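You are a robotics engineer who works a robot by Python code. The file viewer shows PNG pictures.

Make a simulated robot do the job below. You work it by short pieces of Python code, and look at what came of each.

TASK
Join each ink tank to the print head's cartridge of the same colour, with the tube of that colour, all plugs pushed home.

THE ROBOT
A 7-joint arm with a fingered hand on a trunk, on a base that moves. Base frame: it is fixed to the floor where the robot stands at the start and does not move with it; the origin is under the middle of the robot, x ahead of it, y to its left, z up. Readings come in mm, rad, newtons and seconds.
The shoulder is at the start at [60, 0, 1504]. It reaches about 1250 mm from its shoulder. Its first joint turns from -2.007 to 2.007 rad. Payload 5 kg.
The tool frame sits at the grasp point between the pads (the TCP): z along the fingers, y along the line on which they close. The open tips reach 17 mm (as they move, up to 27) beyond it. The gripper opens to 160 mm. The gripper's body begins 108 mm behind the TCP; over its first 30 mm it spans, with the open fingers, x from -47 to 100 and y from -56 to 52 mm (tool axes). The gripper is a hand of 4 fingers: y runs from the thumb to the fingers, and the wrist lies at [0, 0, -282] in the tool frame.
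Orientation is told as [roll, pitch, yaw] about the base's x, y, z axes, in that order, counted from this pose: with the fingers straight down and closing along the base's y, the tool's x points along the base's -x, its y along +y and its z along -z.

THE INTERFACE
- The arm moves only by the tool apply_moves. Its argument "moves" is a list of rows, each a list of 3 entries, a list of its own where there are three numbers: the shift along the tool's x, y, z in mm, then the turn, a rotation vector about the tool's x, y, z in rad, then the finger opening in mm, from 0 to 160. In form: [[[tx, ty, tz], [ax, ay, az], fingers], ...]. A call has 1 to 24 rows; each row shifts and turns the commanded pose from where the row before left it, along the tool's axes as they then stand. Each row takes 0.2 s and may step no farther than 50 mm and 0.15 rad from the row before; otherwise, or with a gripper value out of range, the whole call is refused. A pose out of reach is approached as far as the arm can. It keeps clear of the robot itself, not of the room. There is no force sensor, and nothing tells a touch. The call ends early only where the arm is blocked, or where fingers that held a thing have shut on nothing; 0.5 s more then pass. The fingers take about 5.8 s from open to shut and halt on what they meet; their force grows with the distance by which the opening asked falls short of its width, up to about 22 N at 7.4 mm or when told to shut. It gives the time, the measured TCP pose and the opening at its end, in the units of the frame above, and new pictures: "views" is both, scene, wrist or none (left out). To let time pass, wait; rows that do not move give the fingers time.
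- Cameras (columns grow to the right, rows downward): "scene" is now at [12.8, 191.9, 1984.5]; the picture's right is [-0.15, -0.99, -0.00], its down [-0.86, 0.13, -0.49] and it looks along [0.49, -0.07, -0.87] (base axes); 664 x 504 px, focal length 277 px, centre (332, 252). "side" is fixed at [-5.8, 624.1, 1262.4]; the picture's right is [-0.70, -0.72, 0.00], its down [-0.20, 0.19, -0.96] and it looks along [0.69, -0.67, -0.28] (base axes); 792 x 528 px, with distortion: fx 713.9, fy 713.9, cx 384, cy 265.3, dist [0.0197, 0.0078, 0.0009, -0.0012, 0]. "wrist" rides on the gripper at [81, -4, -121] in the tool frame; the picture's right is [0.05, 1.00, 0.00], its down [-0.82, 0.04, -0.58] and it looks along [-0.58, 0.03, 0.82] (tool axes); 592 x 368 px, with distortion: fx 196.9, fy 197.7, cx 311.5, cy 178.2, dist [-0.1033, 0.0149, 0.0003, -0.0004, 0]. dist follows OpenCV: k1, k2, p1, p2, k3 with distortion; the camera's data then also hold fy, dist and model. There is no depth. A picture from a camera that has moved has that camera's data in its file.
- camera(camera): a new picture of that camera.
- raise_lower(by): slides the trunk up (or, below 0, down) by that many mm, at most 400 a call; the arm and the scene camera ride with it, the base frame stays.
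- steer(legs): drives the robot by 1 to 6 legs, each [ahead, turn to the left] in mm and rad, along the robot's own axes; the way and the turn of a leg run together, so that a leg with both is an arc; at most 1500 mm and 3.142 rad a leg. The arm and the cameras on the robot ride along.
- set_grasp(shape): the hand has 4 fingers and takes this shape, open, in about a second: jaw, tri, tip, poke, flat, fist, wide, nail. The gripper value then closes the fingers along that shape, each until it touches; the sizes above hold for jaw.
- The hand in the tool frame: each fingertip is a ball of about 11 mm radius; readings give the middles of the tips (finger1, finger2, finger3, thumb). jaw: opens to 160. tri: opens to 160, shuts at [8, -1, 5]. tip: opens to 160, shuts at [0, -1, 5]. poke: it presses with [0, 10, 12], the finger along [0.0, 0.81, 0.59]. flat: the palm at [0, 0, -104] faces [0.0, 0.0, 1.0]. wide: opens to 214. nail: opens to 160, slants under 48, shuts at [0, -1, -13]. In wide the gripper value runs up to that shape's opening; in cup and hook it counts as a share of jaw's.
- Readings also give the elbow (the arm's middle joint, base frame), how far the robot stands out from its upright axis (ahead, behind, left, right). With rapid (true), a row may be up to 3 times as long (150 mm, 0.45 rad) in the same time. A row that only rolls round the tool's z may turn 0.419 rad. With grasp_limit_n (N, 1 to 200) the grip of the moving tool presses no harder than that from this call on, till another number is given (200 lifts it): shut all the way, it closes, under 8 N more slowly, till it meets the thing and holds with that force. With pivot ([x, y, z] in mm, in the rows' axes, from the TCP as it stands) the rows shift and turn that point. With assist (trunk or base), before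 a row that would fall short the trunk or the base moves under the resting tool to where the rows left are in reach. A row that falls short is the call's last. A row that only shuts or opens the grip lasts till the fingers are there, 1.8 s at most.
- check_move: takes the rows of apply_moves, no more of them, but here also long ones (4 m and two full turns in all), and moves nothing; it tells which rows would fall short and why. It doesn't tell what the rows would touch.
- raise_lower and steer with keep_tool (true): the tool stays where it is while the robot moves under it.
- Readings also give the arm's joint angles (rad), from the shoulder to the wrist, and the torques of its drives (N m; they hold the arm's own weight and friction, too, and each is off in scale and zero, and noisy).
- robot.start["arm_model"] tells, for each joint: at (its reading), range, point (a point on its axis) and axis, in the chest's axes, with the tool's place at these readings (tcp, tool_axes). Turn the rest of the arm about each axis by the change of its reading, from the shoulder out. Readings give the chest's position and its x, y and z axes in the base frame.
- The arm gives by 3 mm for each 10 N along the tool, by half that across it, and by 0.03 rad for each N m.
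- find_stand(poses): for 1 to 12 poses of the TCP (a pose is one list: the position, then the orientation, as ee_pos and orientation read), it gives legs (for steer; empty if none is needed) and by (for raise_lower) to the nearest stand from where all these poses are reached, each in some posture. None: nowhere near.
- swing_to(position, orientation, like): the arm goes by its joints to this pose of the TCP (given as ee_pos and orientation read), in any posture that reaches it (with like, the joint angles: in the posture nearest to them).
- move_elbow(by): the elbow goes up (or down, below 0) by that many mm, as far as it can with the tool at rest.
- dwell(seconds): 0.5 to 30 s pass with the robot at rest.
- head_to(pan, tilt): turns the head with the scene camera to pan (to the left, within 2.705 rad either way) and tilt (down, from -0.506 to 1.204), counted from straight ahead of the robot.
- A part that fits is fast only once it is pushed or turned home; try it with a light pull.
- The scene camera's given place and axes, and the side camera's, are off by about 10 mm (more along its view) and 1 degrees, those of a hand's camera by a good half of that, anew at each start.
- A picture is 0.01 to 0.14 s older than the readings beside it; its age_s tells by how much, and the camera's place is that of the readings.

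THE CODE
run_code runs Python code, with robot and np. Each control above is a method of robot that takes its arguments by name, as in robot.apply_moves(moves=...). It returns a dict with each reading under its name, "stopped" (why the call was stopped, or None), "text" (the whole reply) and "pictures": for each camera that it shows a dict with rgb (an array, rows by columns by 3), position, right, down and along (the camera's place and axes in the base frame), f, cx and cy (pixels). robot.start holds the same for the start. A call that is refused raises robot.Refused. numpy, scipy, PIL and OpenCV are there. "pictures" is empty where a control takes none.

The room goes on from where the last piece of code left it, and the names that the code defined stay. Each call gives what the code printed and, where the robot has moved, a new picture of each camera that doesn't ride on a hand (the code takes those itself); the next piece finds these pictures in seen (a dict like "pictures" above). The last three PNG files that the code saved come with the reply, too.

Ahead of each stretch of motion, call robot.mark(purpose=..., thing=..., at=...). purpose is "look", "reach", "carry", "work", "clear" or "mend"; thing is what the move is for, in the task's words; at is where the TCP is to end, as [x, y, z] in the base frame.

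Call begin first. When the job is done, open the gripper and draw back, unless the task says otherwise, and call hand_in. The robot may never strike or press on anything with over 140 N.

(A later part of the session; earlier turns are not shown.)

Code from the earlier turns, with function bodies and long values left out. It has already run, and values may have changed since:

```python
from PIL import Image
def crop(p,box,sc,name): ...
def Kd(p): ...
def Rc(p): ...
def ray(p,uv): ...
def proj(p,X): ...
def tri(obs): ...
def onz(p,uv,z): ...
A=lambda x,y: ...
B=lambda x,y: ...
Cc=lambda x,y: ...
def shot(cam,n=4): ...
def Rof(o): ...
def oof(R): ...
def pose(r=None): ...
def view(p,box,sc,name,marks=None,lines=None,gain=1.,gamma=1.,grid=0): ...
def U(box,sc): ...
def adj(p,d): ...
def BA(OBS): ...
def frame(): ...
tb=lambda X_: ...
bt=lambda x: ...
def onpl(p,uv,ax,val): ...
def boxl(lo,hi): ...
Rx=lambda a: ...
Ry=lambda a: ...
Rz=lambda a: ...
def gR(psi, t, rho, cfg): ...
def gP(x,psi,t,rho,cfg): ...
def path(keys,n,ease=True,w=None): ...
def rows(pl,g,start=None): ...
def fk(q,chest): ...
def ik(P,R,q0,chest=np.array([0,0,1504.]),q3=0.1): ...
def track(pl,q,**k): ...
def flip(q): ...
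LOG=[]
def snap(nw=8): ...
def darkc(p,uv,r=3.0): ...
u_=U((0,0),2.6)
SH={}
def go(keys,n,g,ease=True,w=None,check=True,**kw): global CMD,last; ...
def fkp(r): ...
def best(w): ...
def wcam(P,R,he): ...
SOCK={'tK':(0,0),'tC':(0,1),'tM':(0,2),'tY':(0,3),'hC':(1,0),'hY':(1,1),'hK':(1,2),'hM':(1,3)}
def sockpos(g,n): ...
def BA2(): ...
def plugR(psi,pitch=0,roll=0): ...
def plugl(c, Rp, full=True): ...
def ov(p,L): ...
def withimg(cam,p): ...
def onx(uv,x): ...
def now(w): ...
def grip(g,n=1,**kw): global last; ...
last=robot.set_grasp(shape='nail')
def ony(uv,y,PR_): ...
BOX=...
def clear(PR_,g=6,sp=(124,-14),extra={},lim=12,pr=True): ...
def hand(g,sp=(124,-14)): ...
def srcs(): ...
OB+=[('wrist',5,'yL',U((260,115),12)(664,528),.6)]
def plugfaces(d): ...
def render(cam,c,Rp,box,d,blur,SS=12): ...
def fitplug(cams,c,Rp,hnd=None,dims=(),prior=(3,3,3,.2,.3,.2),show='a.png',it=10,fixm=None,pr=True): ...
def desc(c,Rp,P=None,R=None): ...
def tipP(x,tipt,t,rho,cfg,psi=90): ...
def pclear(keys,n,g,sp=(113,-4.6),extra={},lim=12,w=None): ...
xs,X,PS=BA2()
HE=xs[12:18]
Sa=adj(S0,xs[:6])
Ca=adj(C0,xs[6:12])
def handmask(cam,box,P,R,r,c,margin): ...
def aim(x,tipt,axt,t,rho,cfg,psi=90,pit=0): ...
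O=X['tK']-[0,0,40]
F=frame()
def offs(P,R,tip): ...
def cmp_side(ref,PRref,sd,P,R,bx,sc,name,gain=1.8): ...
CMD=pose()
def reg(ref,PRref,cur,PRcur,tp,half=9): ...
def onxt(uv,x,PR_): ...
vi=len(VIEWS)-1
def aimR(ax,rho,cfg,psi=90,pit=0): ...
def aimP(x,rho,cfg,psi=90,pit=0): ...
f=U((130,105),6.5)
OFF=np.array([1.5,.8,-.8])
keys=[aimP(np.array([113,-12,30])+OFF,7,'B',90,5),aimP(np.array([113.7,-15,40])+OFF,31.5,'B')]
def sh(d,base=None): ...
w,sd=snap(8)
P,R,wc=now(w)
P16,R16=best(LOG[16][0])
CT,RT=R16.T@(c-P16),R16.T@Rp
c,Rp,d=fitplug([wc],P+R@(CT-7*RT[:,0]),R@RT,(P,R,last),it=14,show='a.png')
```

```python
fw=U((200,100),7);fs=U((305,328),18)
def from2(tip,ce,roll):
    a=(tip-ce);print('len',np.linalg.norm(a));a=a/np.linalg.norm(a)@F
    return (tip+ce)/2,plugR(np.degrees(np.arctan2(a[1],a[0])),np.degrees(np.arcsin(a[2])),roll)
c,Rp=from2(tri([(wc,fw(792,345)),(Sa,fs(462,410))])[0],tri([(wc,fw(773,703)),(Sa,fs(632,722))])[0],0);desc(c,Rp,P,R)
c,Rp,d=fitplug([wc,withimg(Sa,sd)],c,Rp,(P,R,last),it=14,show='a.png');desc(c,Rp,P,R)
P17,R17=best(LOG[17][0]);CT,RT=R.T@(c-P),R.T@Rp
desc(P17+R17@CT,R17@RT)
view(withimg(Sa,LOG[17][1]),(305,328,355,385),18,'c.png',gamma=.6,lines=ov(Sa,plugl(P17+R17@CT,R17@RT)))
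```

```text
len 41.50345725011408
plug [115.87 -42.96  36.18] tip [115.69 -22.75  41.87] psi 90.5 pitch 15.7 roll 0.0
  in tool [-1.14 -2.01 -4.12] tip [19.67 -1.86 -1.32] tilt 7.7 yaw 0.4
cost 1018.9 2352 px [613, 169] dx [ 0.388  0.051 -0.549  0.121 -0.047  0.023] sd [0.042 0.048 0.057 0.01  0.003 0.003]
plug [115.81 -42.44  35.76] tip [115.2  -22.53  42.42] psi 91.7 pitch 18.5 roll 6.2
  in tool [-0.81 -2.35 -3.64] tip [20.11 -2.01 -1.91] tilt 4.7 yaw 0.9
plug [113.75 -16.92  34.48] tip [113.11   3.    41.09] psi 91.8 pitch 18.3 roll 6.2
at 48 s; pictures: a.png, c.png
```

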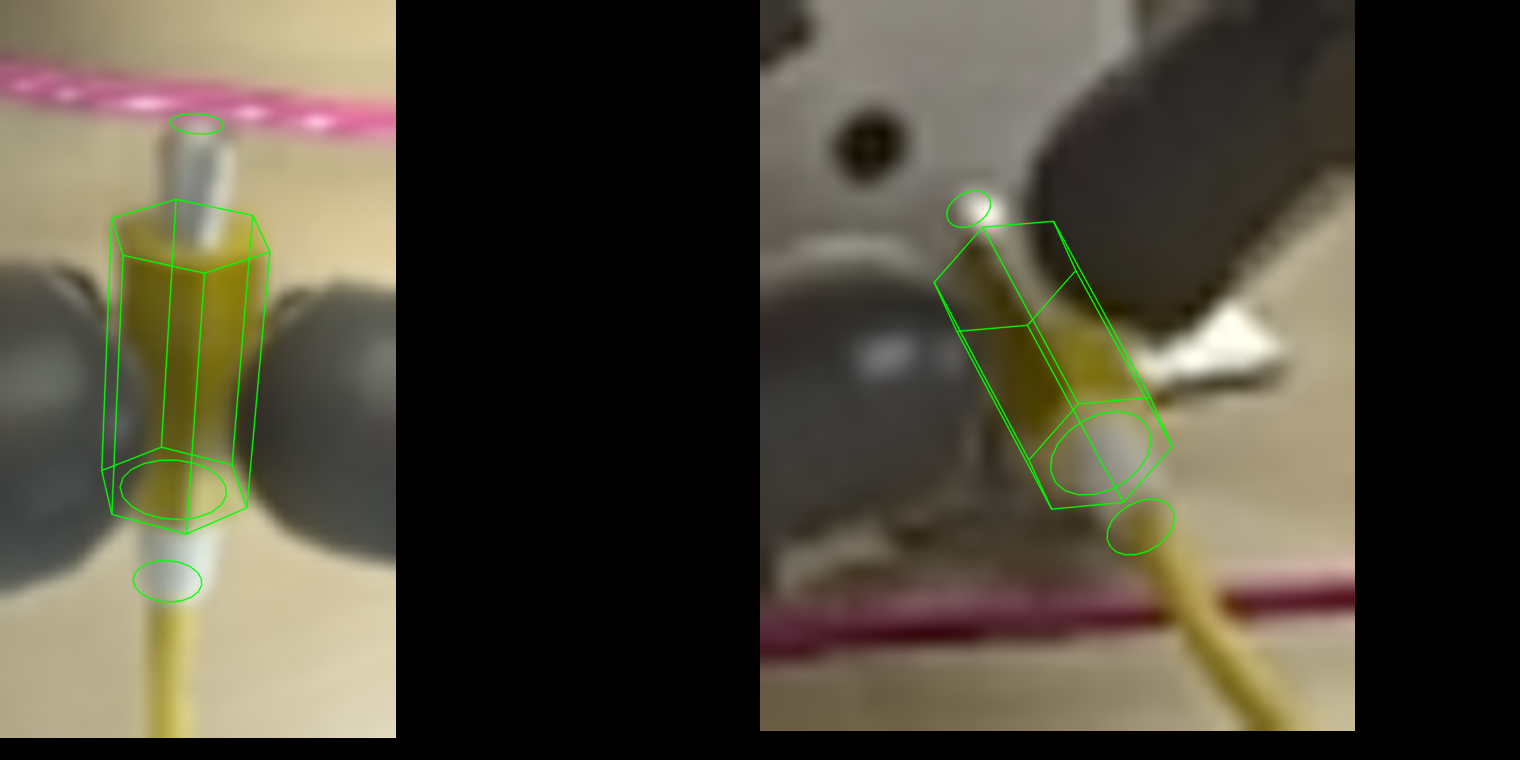

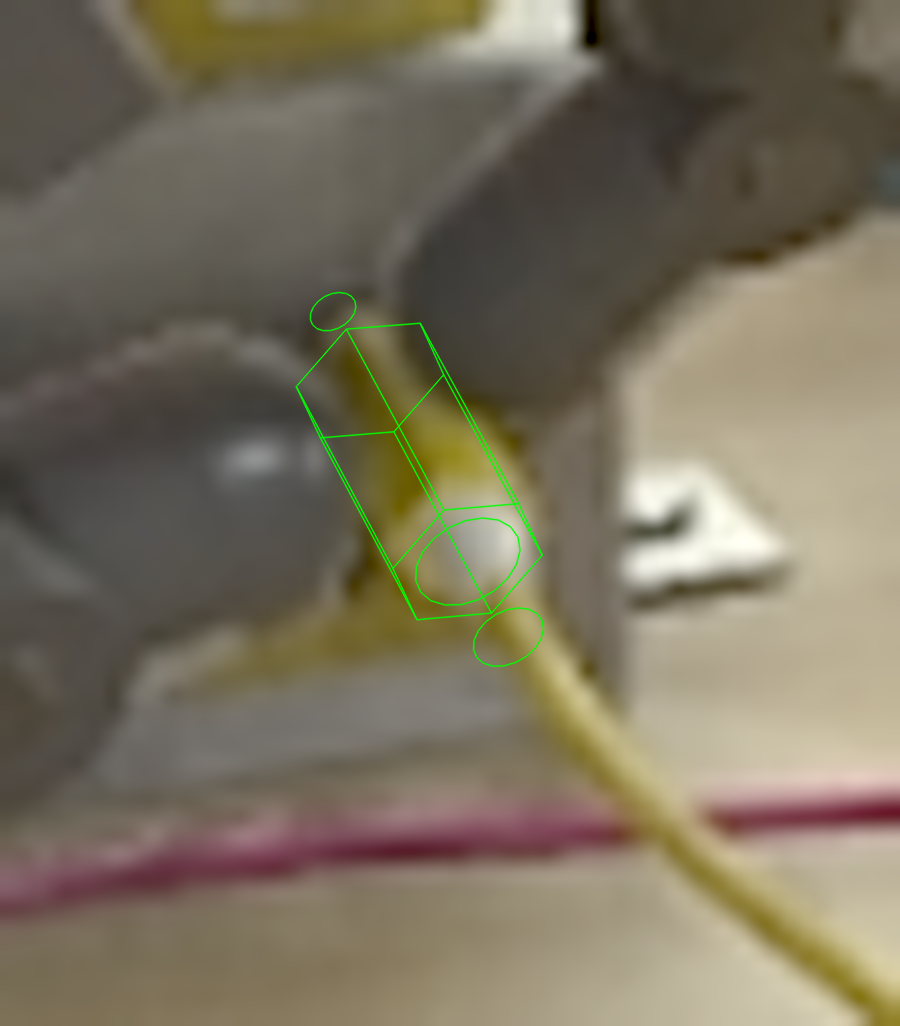

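```python
def cenP(x,rho,cfg,psi=90,pit=0):
    R=aimR(RT[:,0],rho,cfg,psi,pit);return bt(x)-R@CT,R
keys=[cenP([85,-110,85],33,'B',110,20),cenP([25,-215,85],33,'B',160,18),cenP([14,-256,22],33,'B',184,8)]
pclear(keys,16,5,(103,0));clear(cenP([14,-256,5.7],33,'B',184,0),5,(103,0))
robot.mark(purpose='mend',thing='yellow tube, left plug: to the table edge for a firm grip',at=bt([14,-256,6]).tolist())
go(keys,16,0,grasp_limit_n=5)
w,sd=snap(6);P,R,wc=now(w);print(last['fingertips'],last['joint torques'])
EDGE=[np.array([bt([u,-259,0]) for u in np.linspace(-100,150,20)])]
view(wc,(160,60,460,300),5,'b.png',lines=ov(wc,EDGE))
c,Rp,d=fitplug([wc],P+R@CT,R@RT,(P,R,last),it=10,show='a.png',prior=(2,1,1,.2,.2,.2));desc(c,Rp,P,R)
view(withimg(Sa,sd),(160,320,660,528),3,'c.png',gamma=.8)
```

```text
{}
{'f2-table': 9.7, 'th-table': 2.4}
err [-0.4 -0.5  2.2] [-0.006  0.002  0.003] q [-1.223, 1.702, -0.593, 2.009, 0.012, -0.775, 1.658] None w 3.7
# 19 cam in tool [  80.368   -7.346 -120.131] pinch [  12.6 -254.7   24.8] width 3.7 stopped None
best pinch [  13.  -255.9   23.3] cmd [  13.1 -254.2   22.6]
[[30.1, 101.5, 0.9], [-0.1, 12.3, -11.0], [-30.4, 102.1, 1.1], [0.3, -17.2, -13.4]] [2.28, -36.69, -8.85, 4.85, -0.13, -0.72, -0.21]
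cost 369.1 1653 px [549] dx [-0.865 -2.055 -1.369 -0.124  0.007  0.016] sd [0.169 0.192 0.208 0.015 0.005 0.004]
plug [  14.47 -255.73   20.93] tip [  -6.25 -257.49   23.81] psi -175.1 pitch 7.9 roll -1.1
  in tool [-1.88 -1.64 -1.35] tip [19.06 -1.67  0.28] tilt 4.5 yaw -0.1
at 52 s; pictures: scene, side, b.png, a.png, c.png
```

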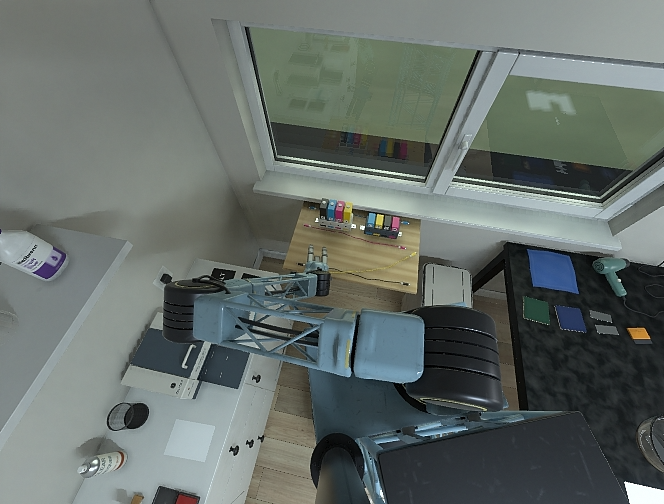

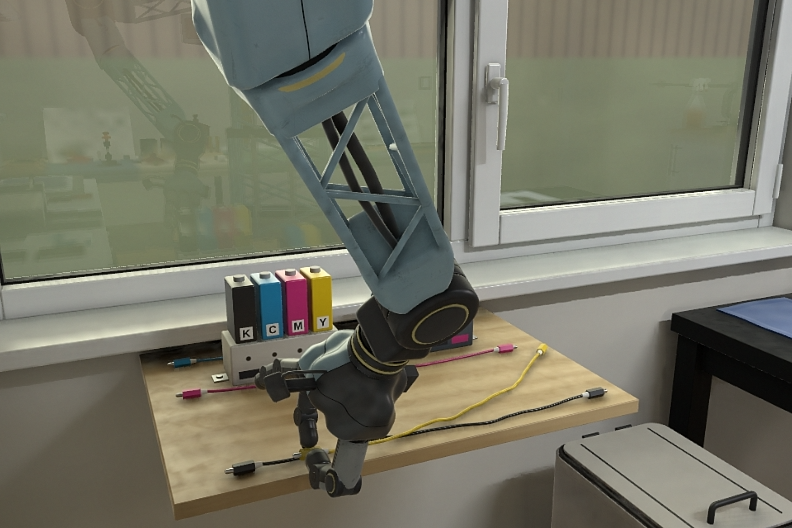

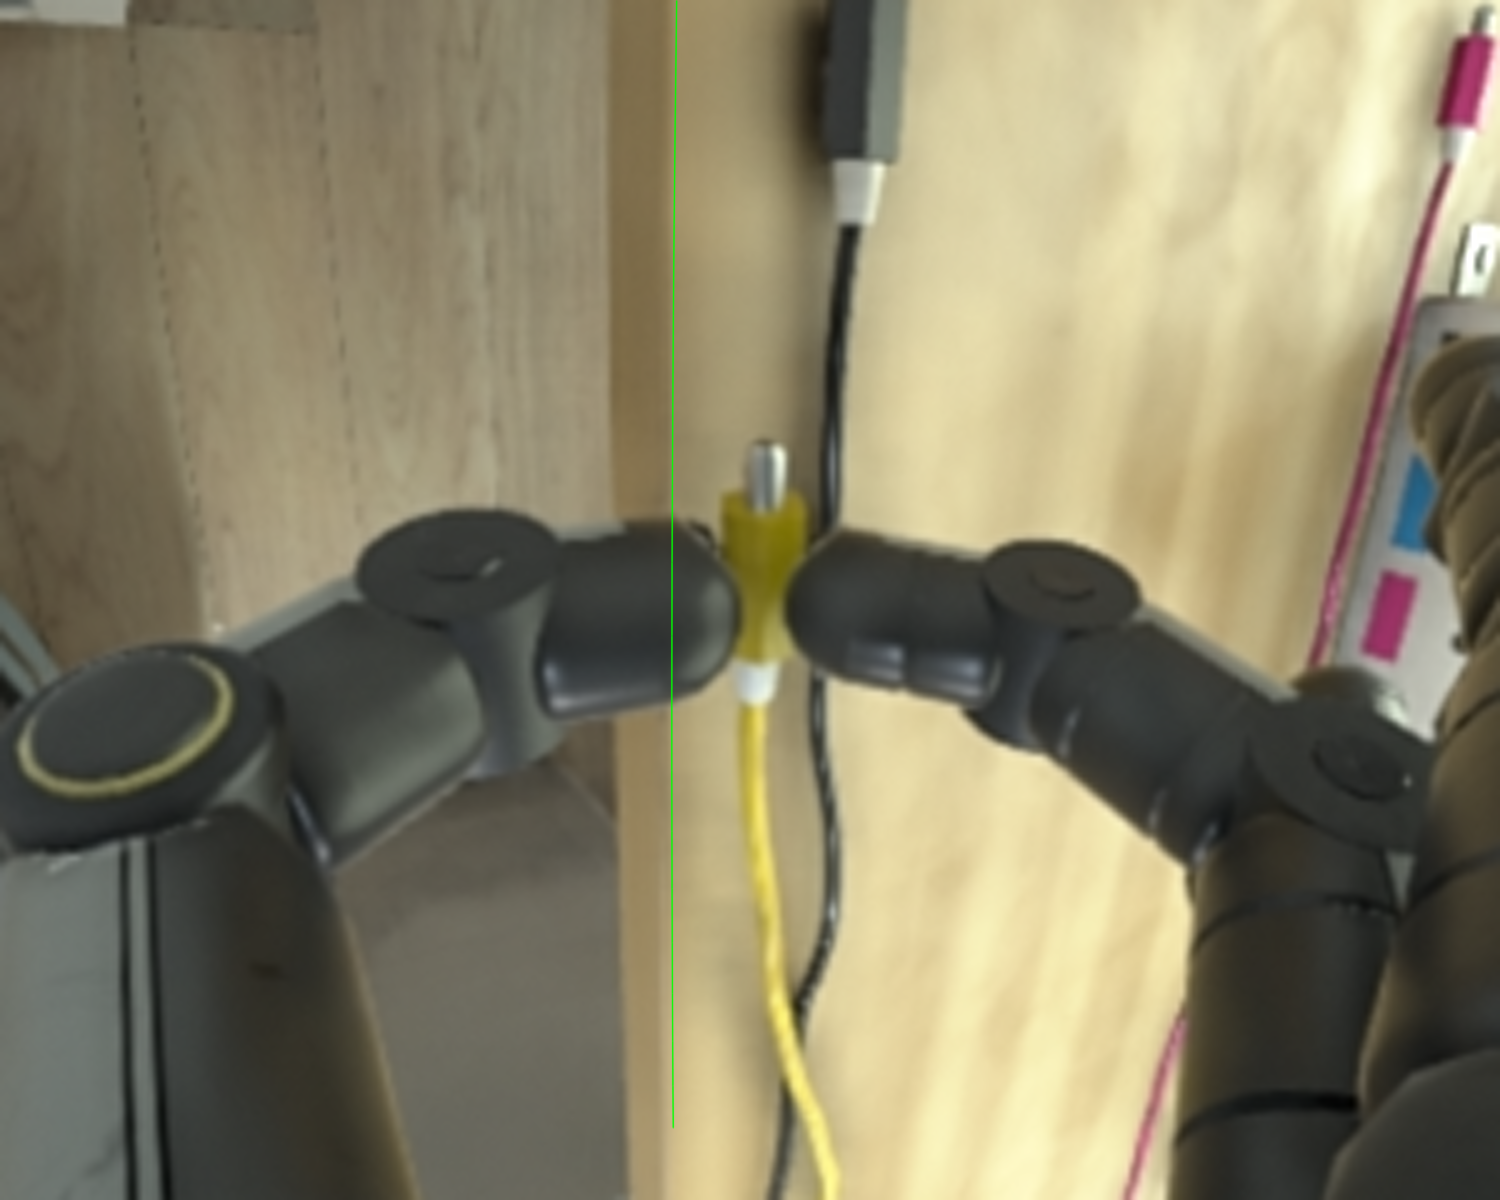

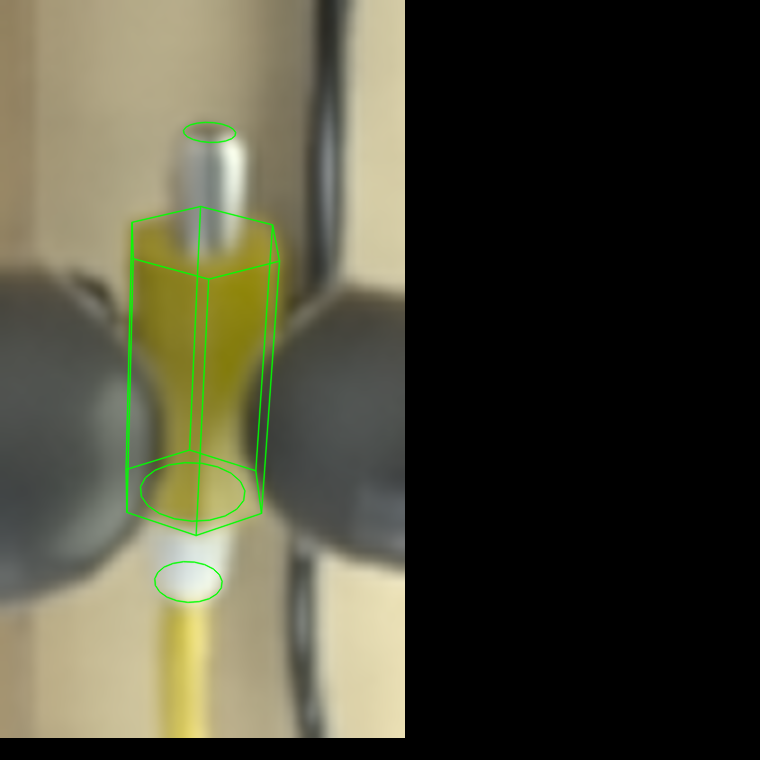

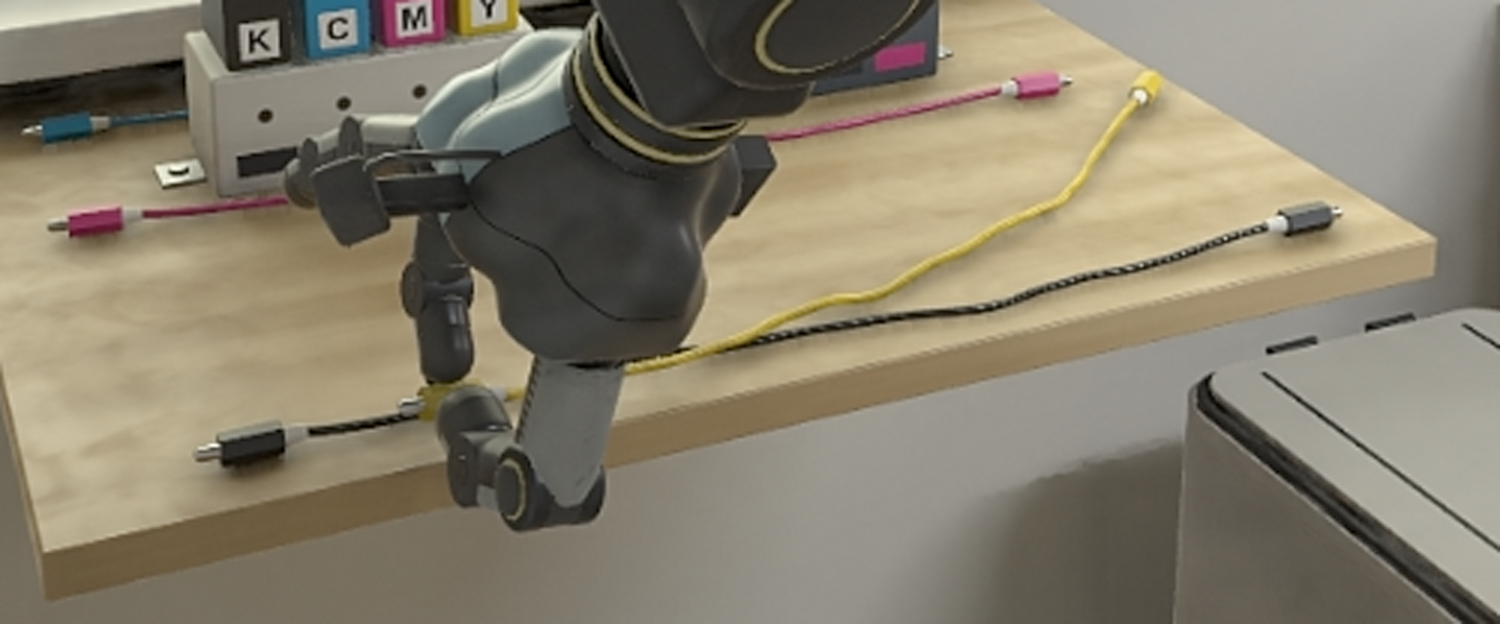

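```python
w6=wcam(*PS[4],HE)
print('floor at wall',onpl(w6,u_(840,170),2,-O[2]))
uwall=onpl(w6,u_(840,170),2,-O[2])[0]-15
for du in(-30,0,30):
    b=onpl(Ca,(35,223),0,uwall+du);print('shelf back',b,'front corner',onpl(Ca,(127,240),2,b[2]),onpl(Ca,(0,440),2,b[2]))
print('elbow',tb(last['elbow']))
print('cabinet corner',tb(tri([(Ca,(279,273)),(w6,u_(398,333))])[0]))
```

```text
floor at wall [-550.557  -42.462 -815.652]
shelf back [-595.557 -529.864  593.621] front corner [-344.399 -528.1    593.621] [-333.099 -932.373  593.621]
shelf back [-565.557 -538.829  614.751] front corner [-323.783 -537.131  614.751] [-312.905 -926.3    614.751]
shelf back [-535.557 -547.794  635.882] front corner [-303.167 -546.162  635.882] [-292.711 -920.226  635.882]
elbow [-118.226 -648.202  587.248]
cabinet corner [-148.669 -280.957  -29.323]
at 52 s; pictures: none, as the robot has not moved
```

```python
BOX['cabinet']=((-560,-1200,-800),(-146,-279,-29));BOX['table']=((-138,-259.3,-20),(482,180,0.))
CT,RT=R.T@(c-P),R.T@Rp;OFF=offs(P,R,CT);print(OFF)
go([cenP(np.array([14,-254.5,5.4])+OFF,33,'B',183,1)],3,0)
grip(22,grasp_limit_n=200)
w,sd=snap(6);P,R,wc=now(w);print(last['fingertips'],last['joint torques'])
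view(wc,(210,110,410,260),7,'b.png',lines=ov(wc,EDGE))
c,Rp,d=fitplug([wc,withimg(Sa,sd)],P+R@CT,plugR(183),(P,R,last),it=10,show='a.png',prior=(2,2,1,.2,.2,.2));desc(c,Rp,P,R)
view(withimg(Sa,sd),(220,400,420,528),6,'c.png',gamma=.8)
```

```text
[ 0.028  1.656 -0.626]
err [-0.4 -0.2  0.4] [-0.005 -0.    -0.002] q [-1.237, 1.698, -0.59, 1.943, 0.0, -0.581, 1.635] None w 3.7
w 22.3 None [[30.4, 121.1, -12.6], [-0.1, 22.1, -12.1], [-30.4, 124.6, -15.3], [0.2, -24.8, -14.9]] [3.65, -38.83, -7.86, 5.7, -0.1, -0.32, -0.3]
# 20 cam in tool [  81.149   -4.737 -121.745] pinch [  12.  -252.8    7.2] width 22.3 stopped None
best pinch [  12.3 -253.6    7.2] cmd [  12.3 -252.9    6.9]
[[30.4, 121.1, -12.6], [-0.1, 22.1, -12.1], [-30.4, 124.6, -15.3], [0.2, -24.8, -14.9]] [3.65, -38.83, -7.86, 5.7, -0.1, -0.32, -0.3]
cost 1351.0 4140 px [913, 465] dx [ 2.289 -1.562  1.876 -0.427 -0.022  0.011] sd [0.05  0.055 0.063 0.008 0.003 0.002]
plug [  11.61 -252.01    6.95] tip [  -9.34 -253.43    7.36] psi -176.1 pitch 1.1 roll -24.5
  in tool [ 0.49  0.67 -1.85] tip [21.44  0.43 -0.41] tilt 3.9 yaw -0.7
at 55 s; pictures: scene, side, b.png, a.png, c.png
```

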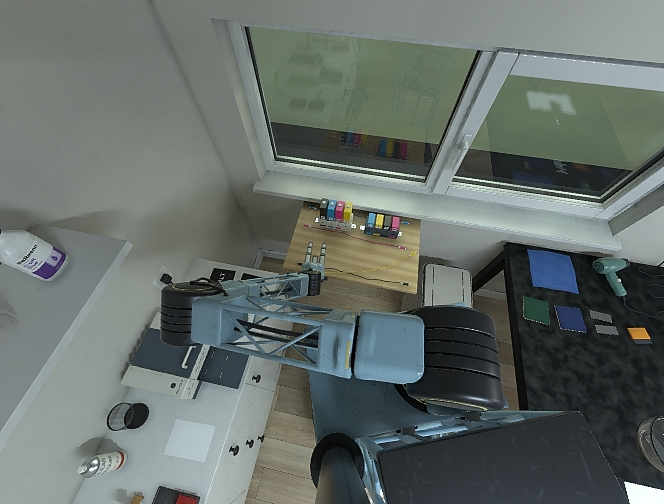

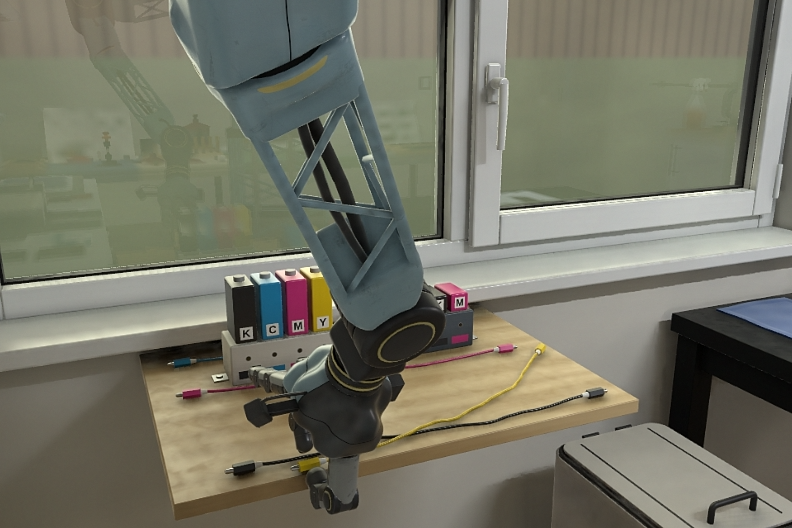

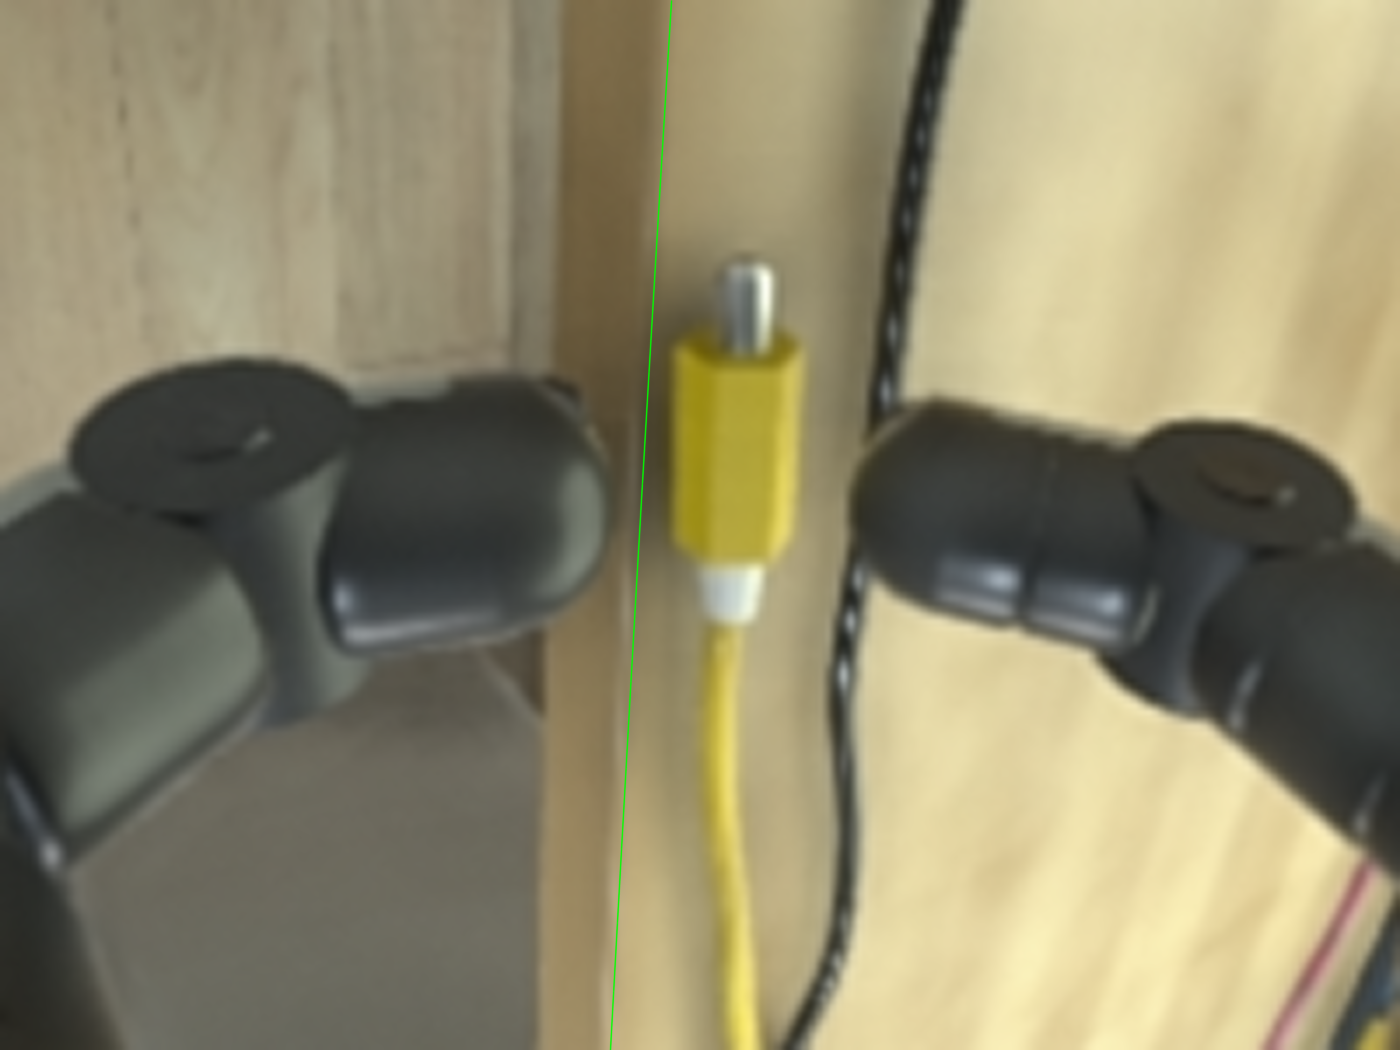

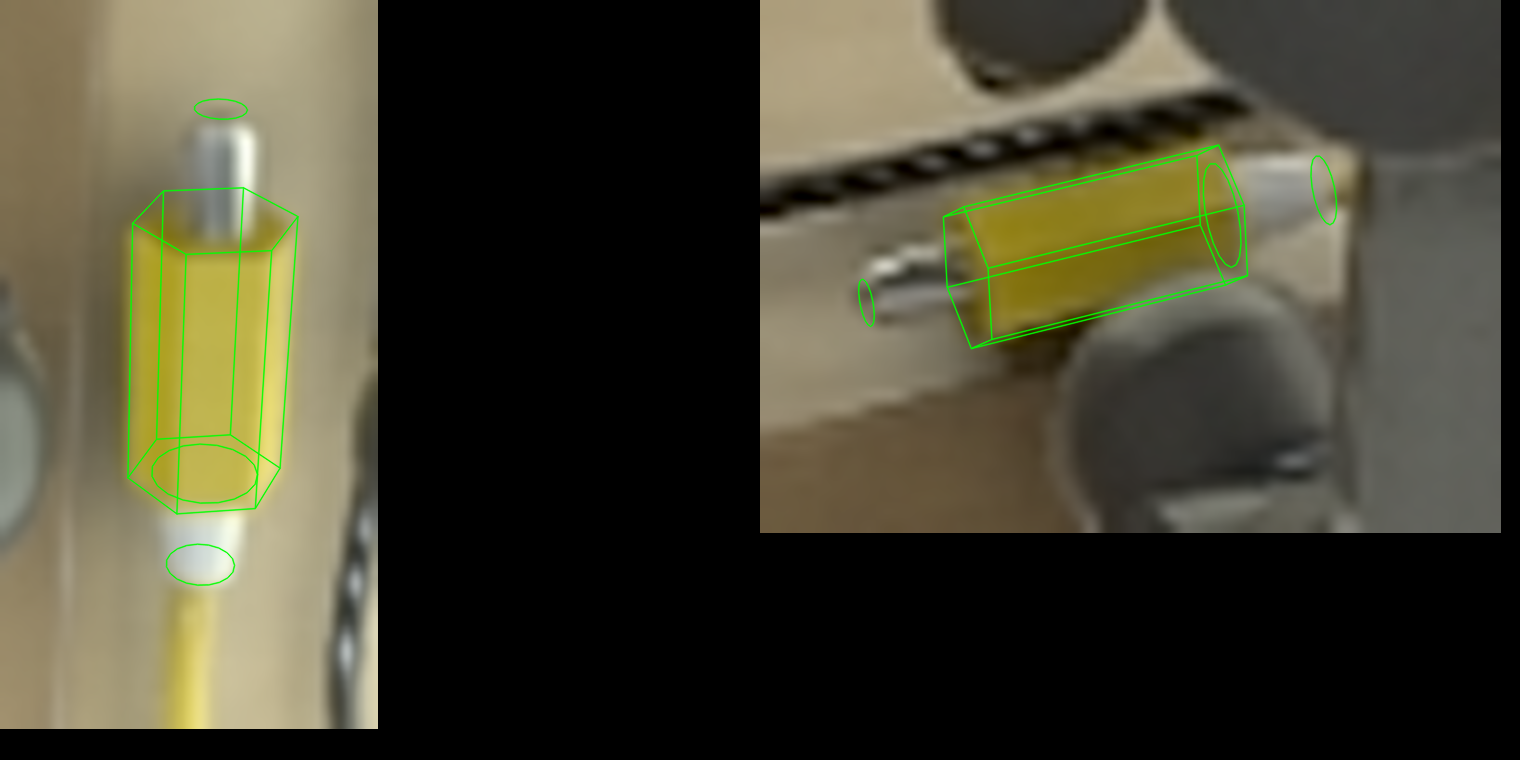

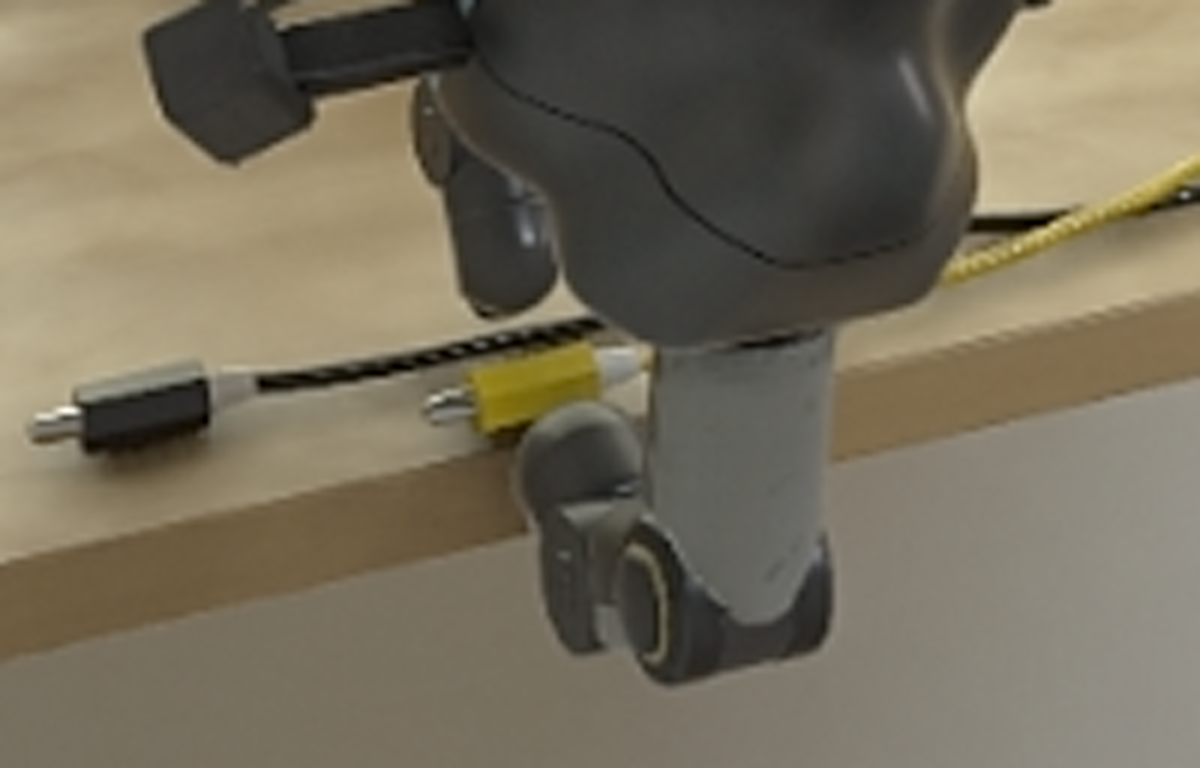

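```python
cY,RY=c,Rp
w19=LOG[19][0];P19,R19=best(w19);wc19=withimg(wcam(P19,R19,HE),w19)
for cam in (wc19,wc):
  for r0 in(-10,10):
    cc,RR,d=fitplug([cam],bt([-57,-227,6.5]),plugR(178,0,r0),None,it=10,show='a.png',prior=(3,3,.3,.5,.02,.2),pr=False);desc(cc,RR)
sc_=withimg(Sa,shot('side',6))
Image.fromarray(np.vstack([view(Sa,(220,455,270,480),20,None,gamma=.6),view(sc_,(220,455,270,480),20,None,gamma=.6)])).save('b.png')
view(sc_,(520,335,560,365),25,'c.png')
```

```text
plug [ -56.08 -229.68    5.55] tip [ -77.08 -229.5     5.77] psi 179.5 pitch 0.6 roll 28.5
plug [ -55.9  -229.65    6.09] tip [ -76.87 -228.56    5.67] psi 177.0 pitch -1.1 roll 24.5
plug [ -56.08 -229.22    5.65] tip [ -77.08 -229.53    6.07] psi -179.1 pitch 1.2 roll 2.6
plug [ -56.02 -228.29    5.87] tip [ -77.01 -227.89    6.61] psi 178.9 pitch 2.0 roll 21.8
at 55 s; pictures: a.png, b.png, c.png
```

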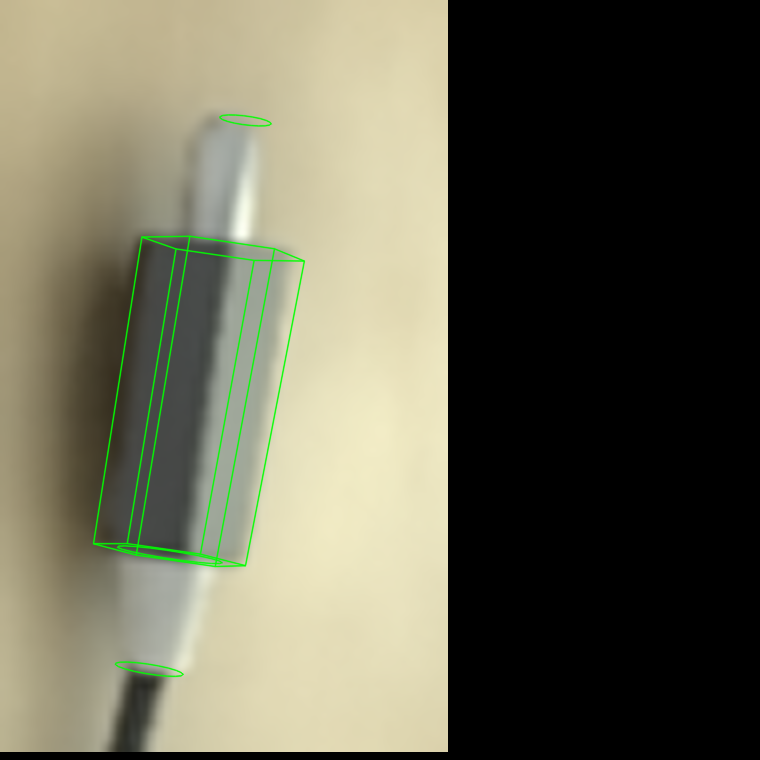

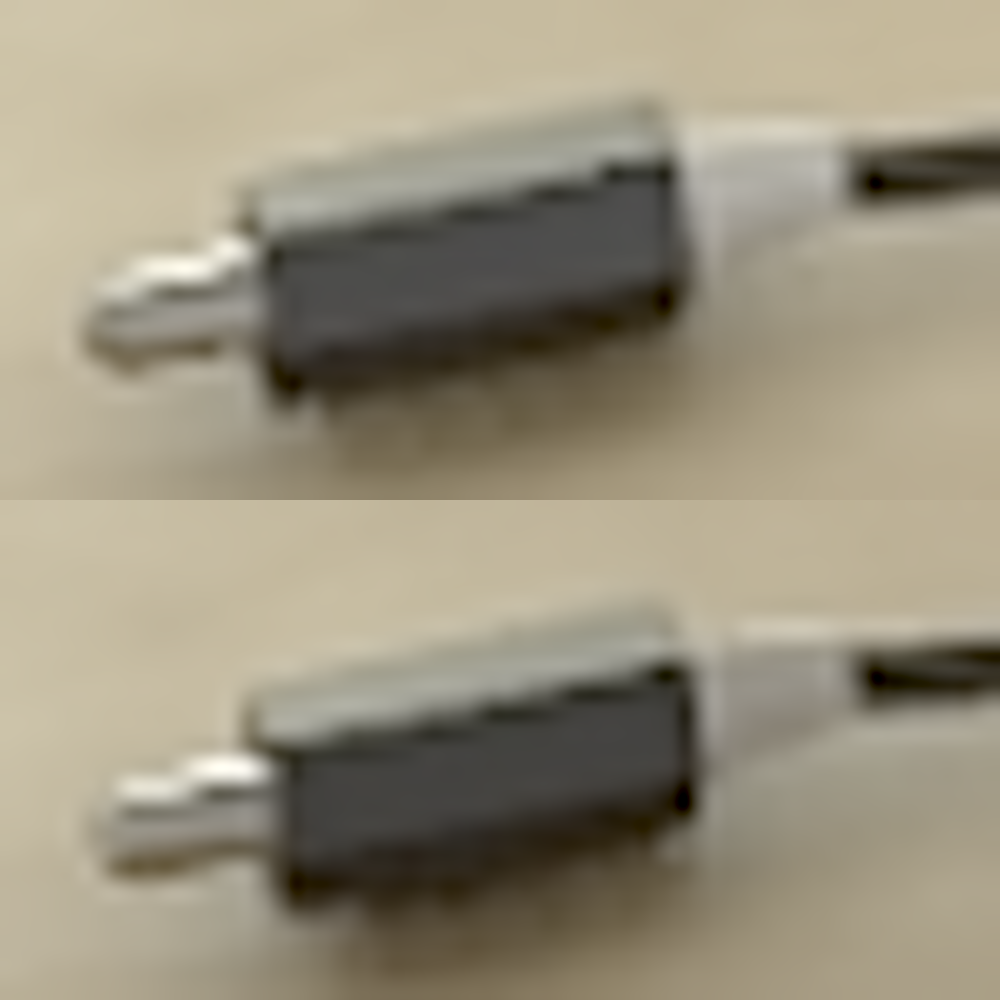

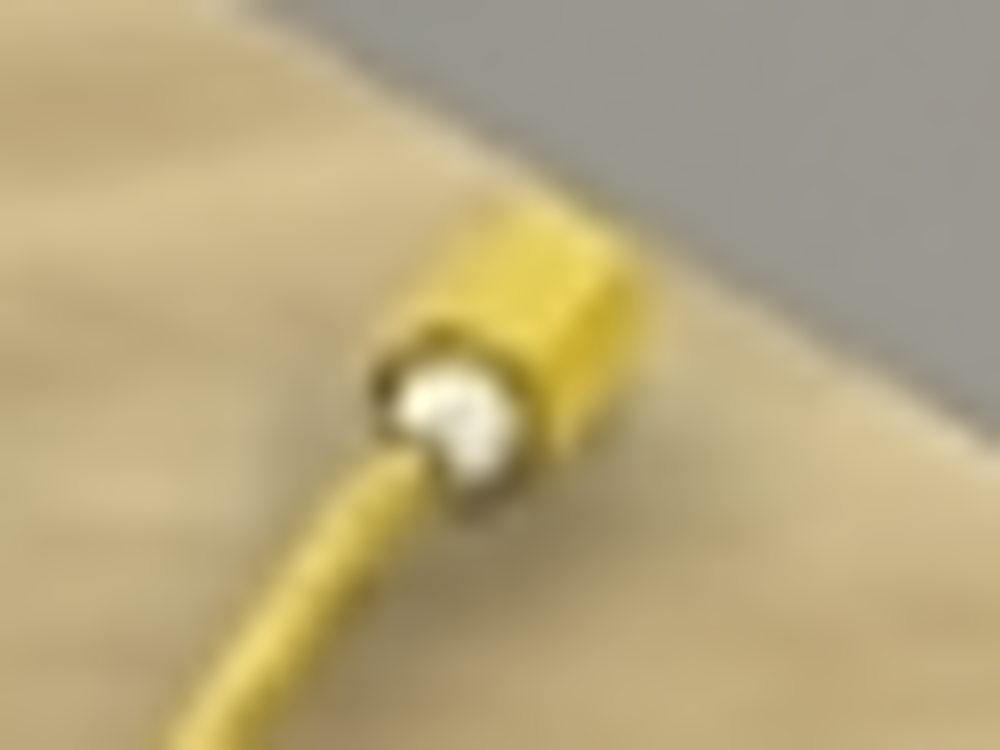

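```python
_hn=hand;SHAPE='tip'
def hand(g,sp=(124,-14)):
    nm,S=_hn(g,sp)
    if SHAPE=='nail': return nm,S
    S=S.copy();ch_=lambda ps:np.vstack([np.linspace(a,b,9) for a,b in zip(ps[:-1],ps[1:])])
    k=min(g,160)/160
    S[:27]=ch_([(0,g/2+11,6,11),(0,g/2+28-12*k,-14.3-4*k,12),(0,46+g*.3-18*k*k,-52,13),(0,42,-110,14)])
    S[27:54]=ch_([(0,-g/2-13,4,13),(0,-g/2-24+14*k,-21.3,14.5),(0,-49-g*.28+18*k*k,-56,16.5),(0,-42,-110,18)])
    return nm,S
PIN=np.array([0,-.5,5.])
robot.mark(purpose='reach',thing='yellow tube, left plug',at=bt([19,-256,6]).tolist())
keys=[gP([19.3,-259,12],183,25,34,'B'),gP([19.3,-256.5,6.5],183,55,35,'B')]
clear(CMD,160);pclear(keys,22,30,(124,-14));clear(keys[-1],11)
print(robot.check_move(moves=rows(path([CMD]+keys,22),30,CMD))['text'])
last=robot.set_grasp(shape='tip')
go(keys,22,30)
w,sd=snap(6);P,R,wc=now(w);print(last['fingertips'],last['joint torques'])
view(wc,(230,100,400,230),8,'b.png',lines=ov(wc,EDGE))
c,Rp,d=fitplug([wc,withimg(Sa,sd)],cY,RY,(P,R,last),it=10,show='a.png',prior=(2,2,1,.2,.2,.2));desc(c,Rp,P,R)
print([tb(P+R@np.array(t)).round(1) for t in last['fingertips']])
view(withimg(Sa,sd),(220,400,420,528),6,'c.png',gamma=.8)
```

```text
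{}
{'f2-table': (3.8, 0), 'th-table': (0.8, 0)}
{'f2-table': 4.8, 'th-table': -0.8}
every row is in reach
fingertips at the last pose, as now bent (base frame): [[645.0, 162.0, 920.0], [575.0, 166.0, 844.0], [661.0, 117.0, 884.0], [538.0, 176.0, 818.0]]
err [-1.6  1.3 -0.2] [ 0.003 -0.004 -0.001] q [-0.628, 1.845, -0.438, 1.857, -0.293, -1.731, 1.143] None w 30.5
# 21 cam in tool [  81.294   -4.849 -122.323] pinch [  17.7 -255.2    6.3] width 30.5 stopped None
best pinch [  18.7 -256.2    6.4] cmd [  19.3 -256.5    6.5]
[[30.1, 125.2, -15.7], [1.2, 24.6, 5.9], [-30.1, 124.8, -15.1], [0.2, -27.6, 3.8]] [4.03, -37.38, -4.77, 5.36, -0.09, -1.89, -0.42]
cost 1549.1 3624 px [647, 559] dx [-1.426 -1.155 -2.821  0.135 -0.027 -0.032] sd [0.043 0.046 0.071 0.011 0.005 0.003]
plug [  12.84 -249.7     4.84] tip [  -8.1  -250.69    6.01] psi -177.3 pitch 3.2 roll -16.7
  in tool [-1.02  4.16 12.5 ] tip [11.82  4.93 29.1 ] tilt 52.2 yaw 2.1
[array([  13.9, -174.3,  108.4]), array([  16.2, -236. ,   21.2]), array([  46.7, -144.5,   67.7]), array([  20.8, -278.8,   -8.4])]
at 61 s; pictures: scene, side, b.png, a.png, c.png
```

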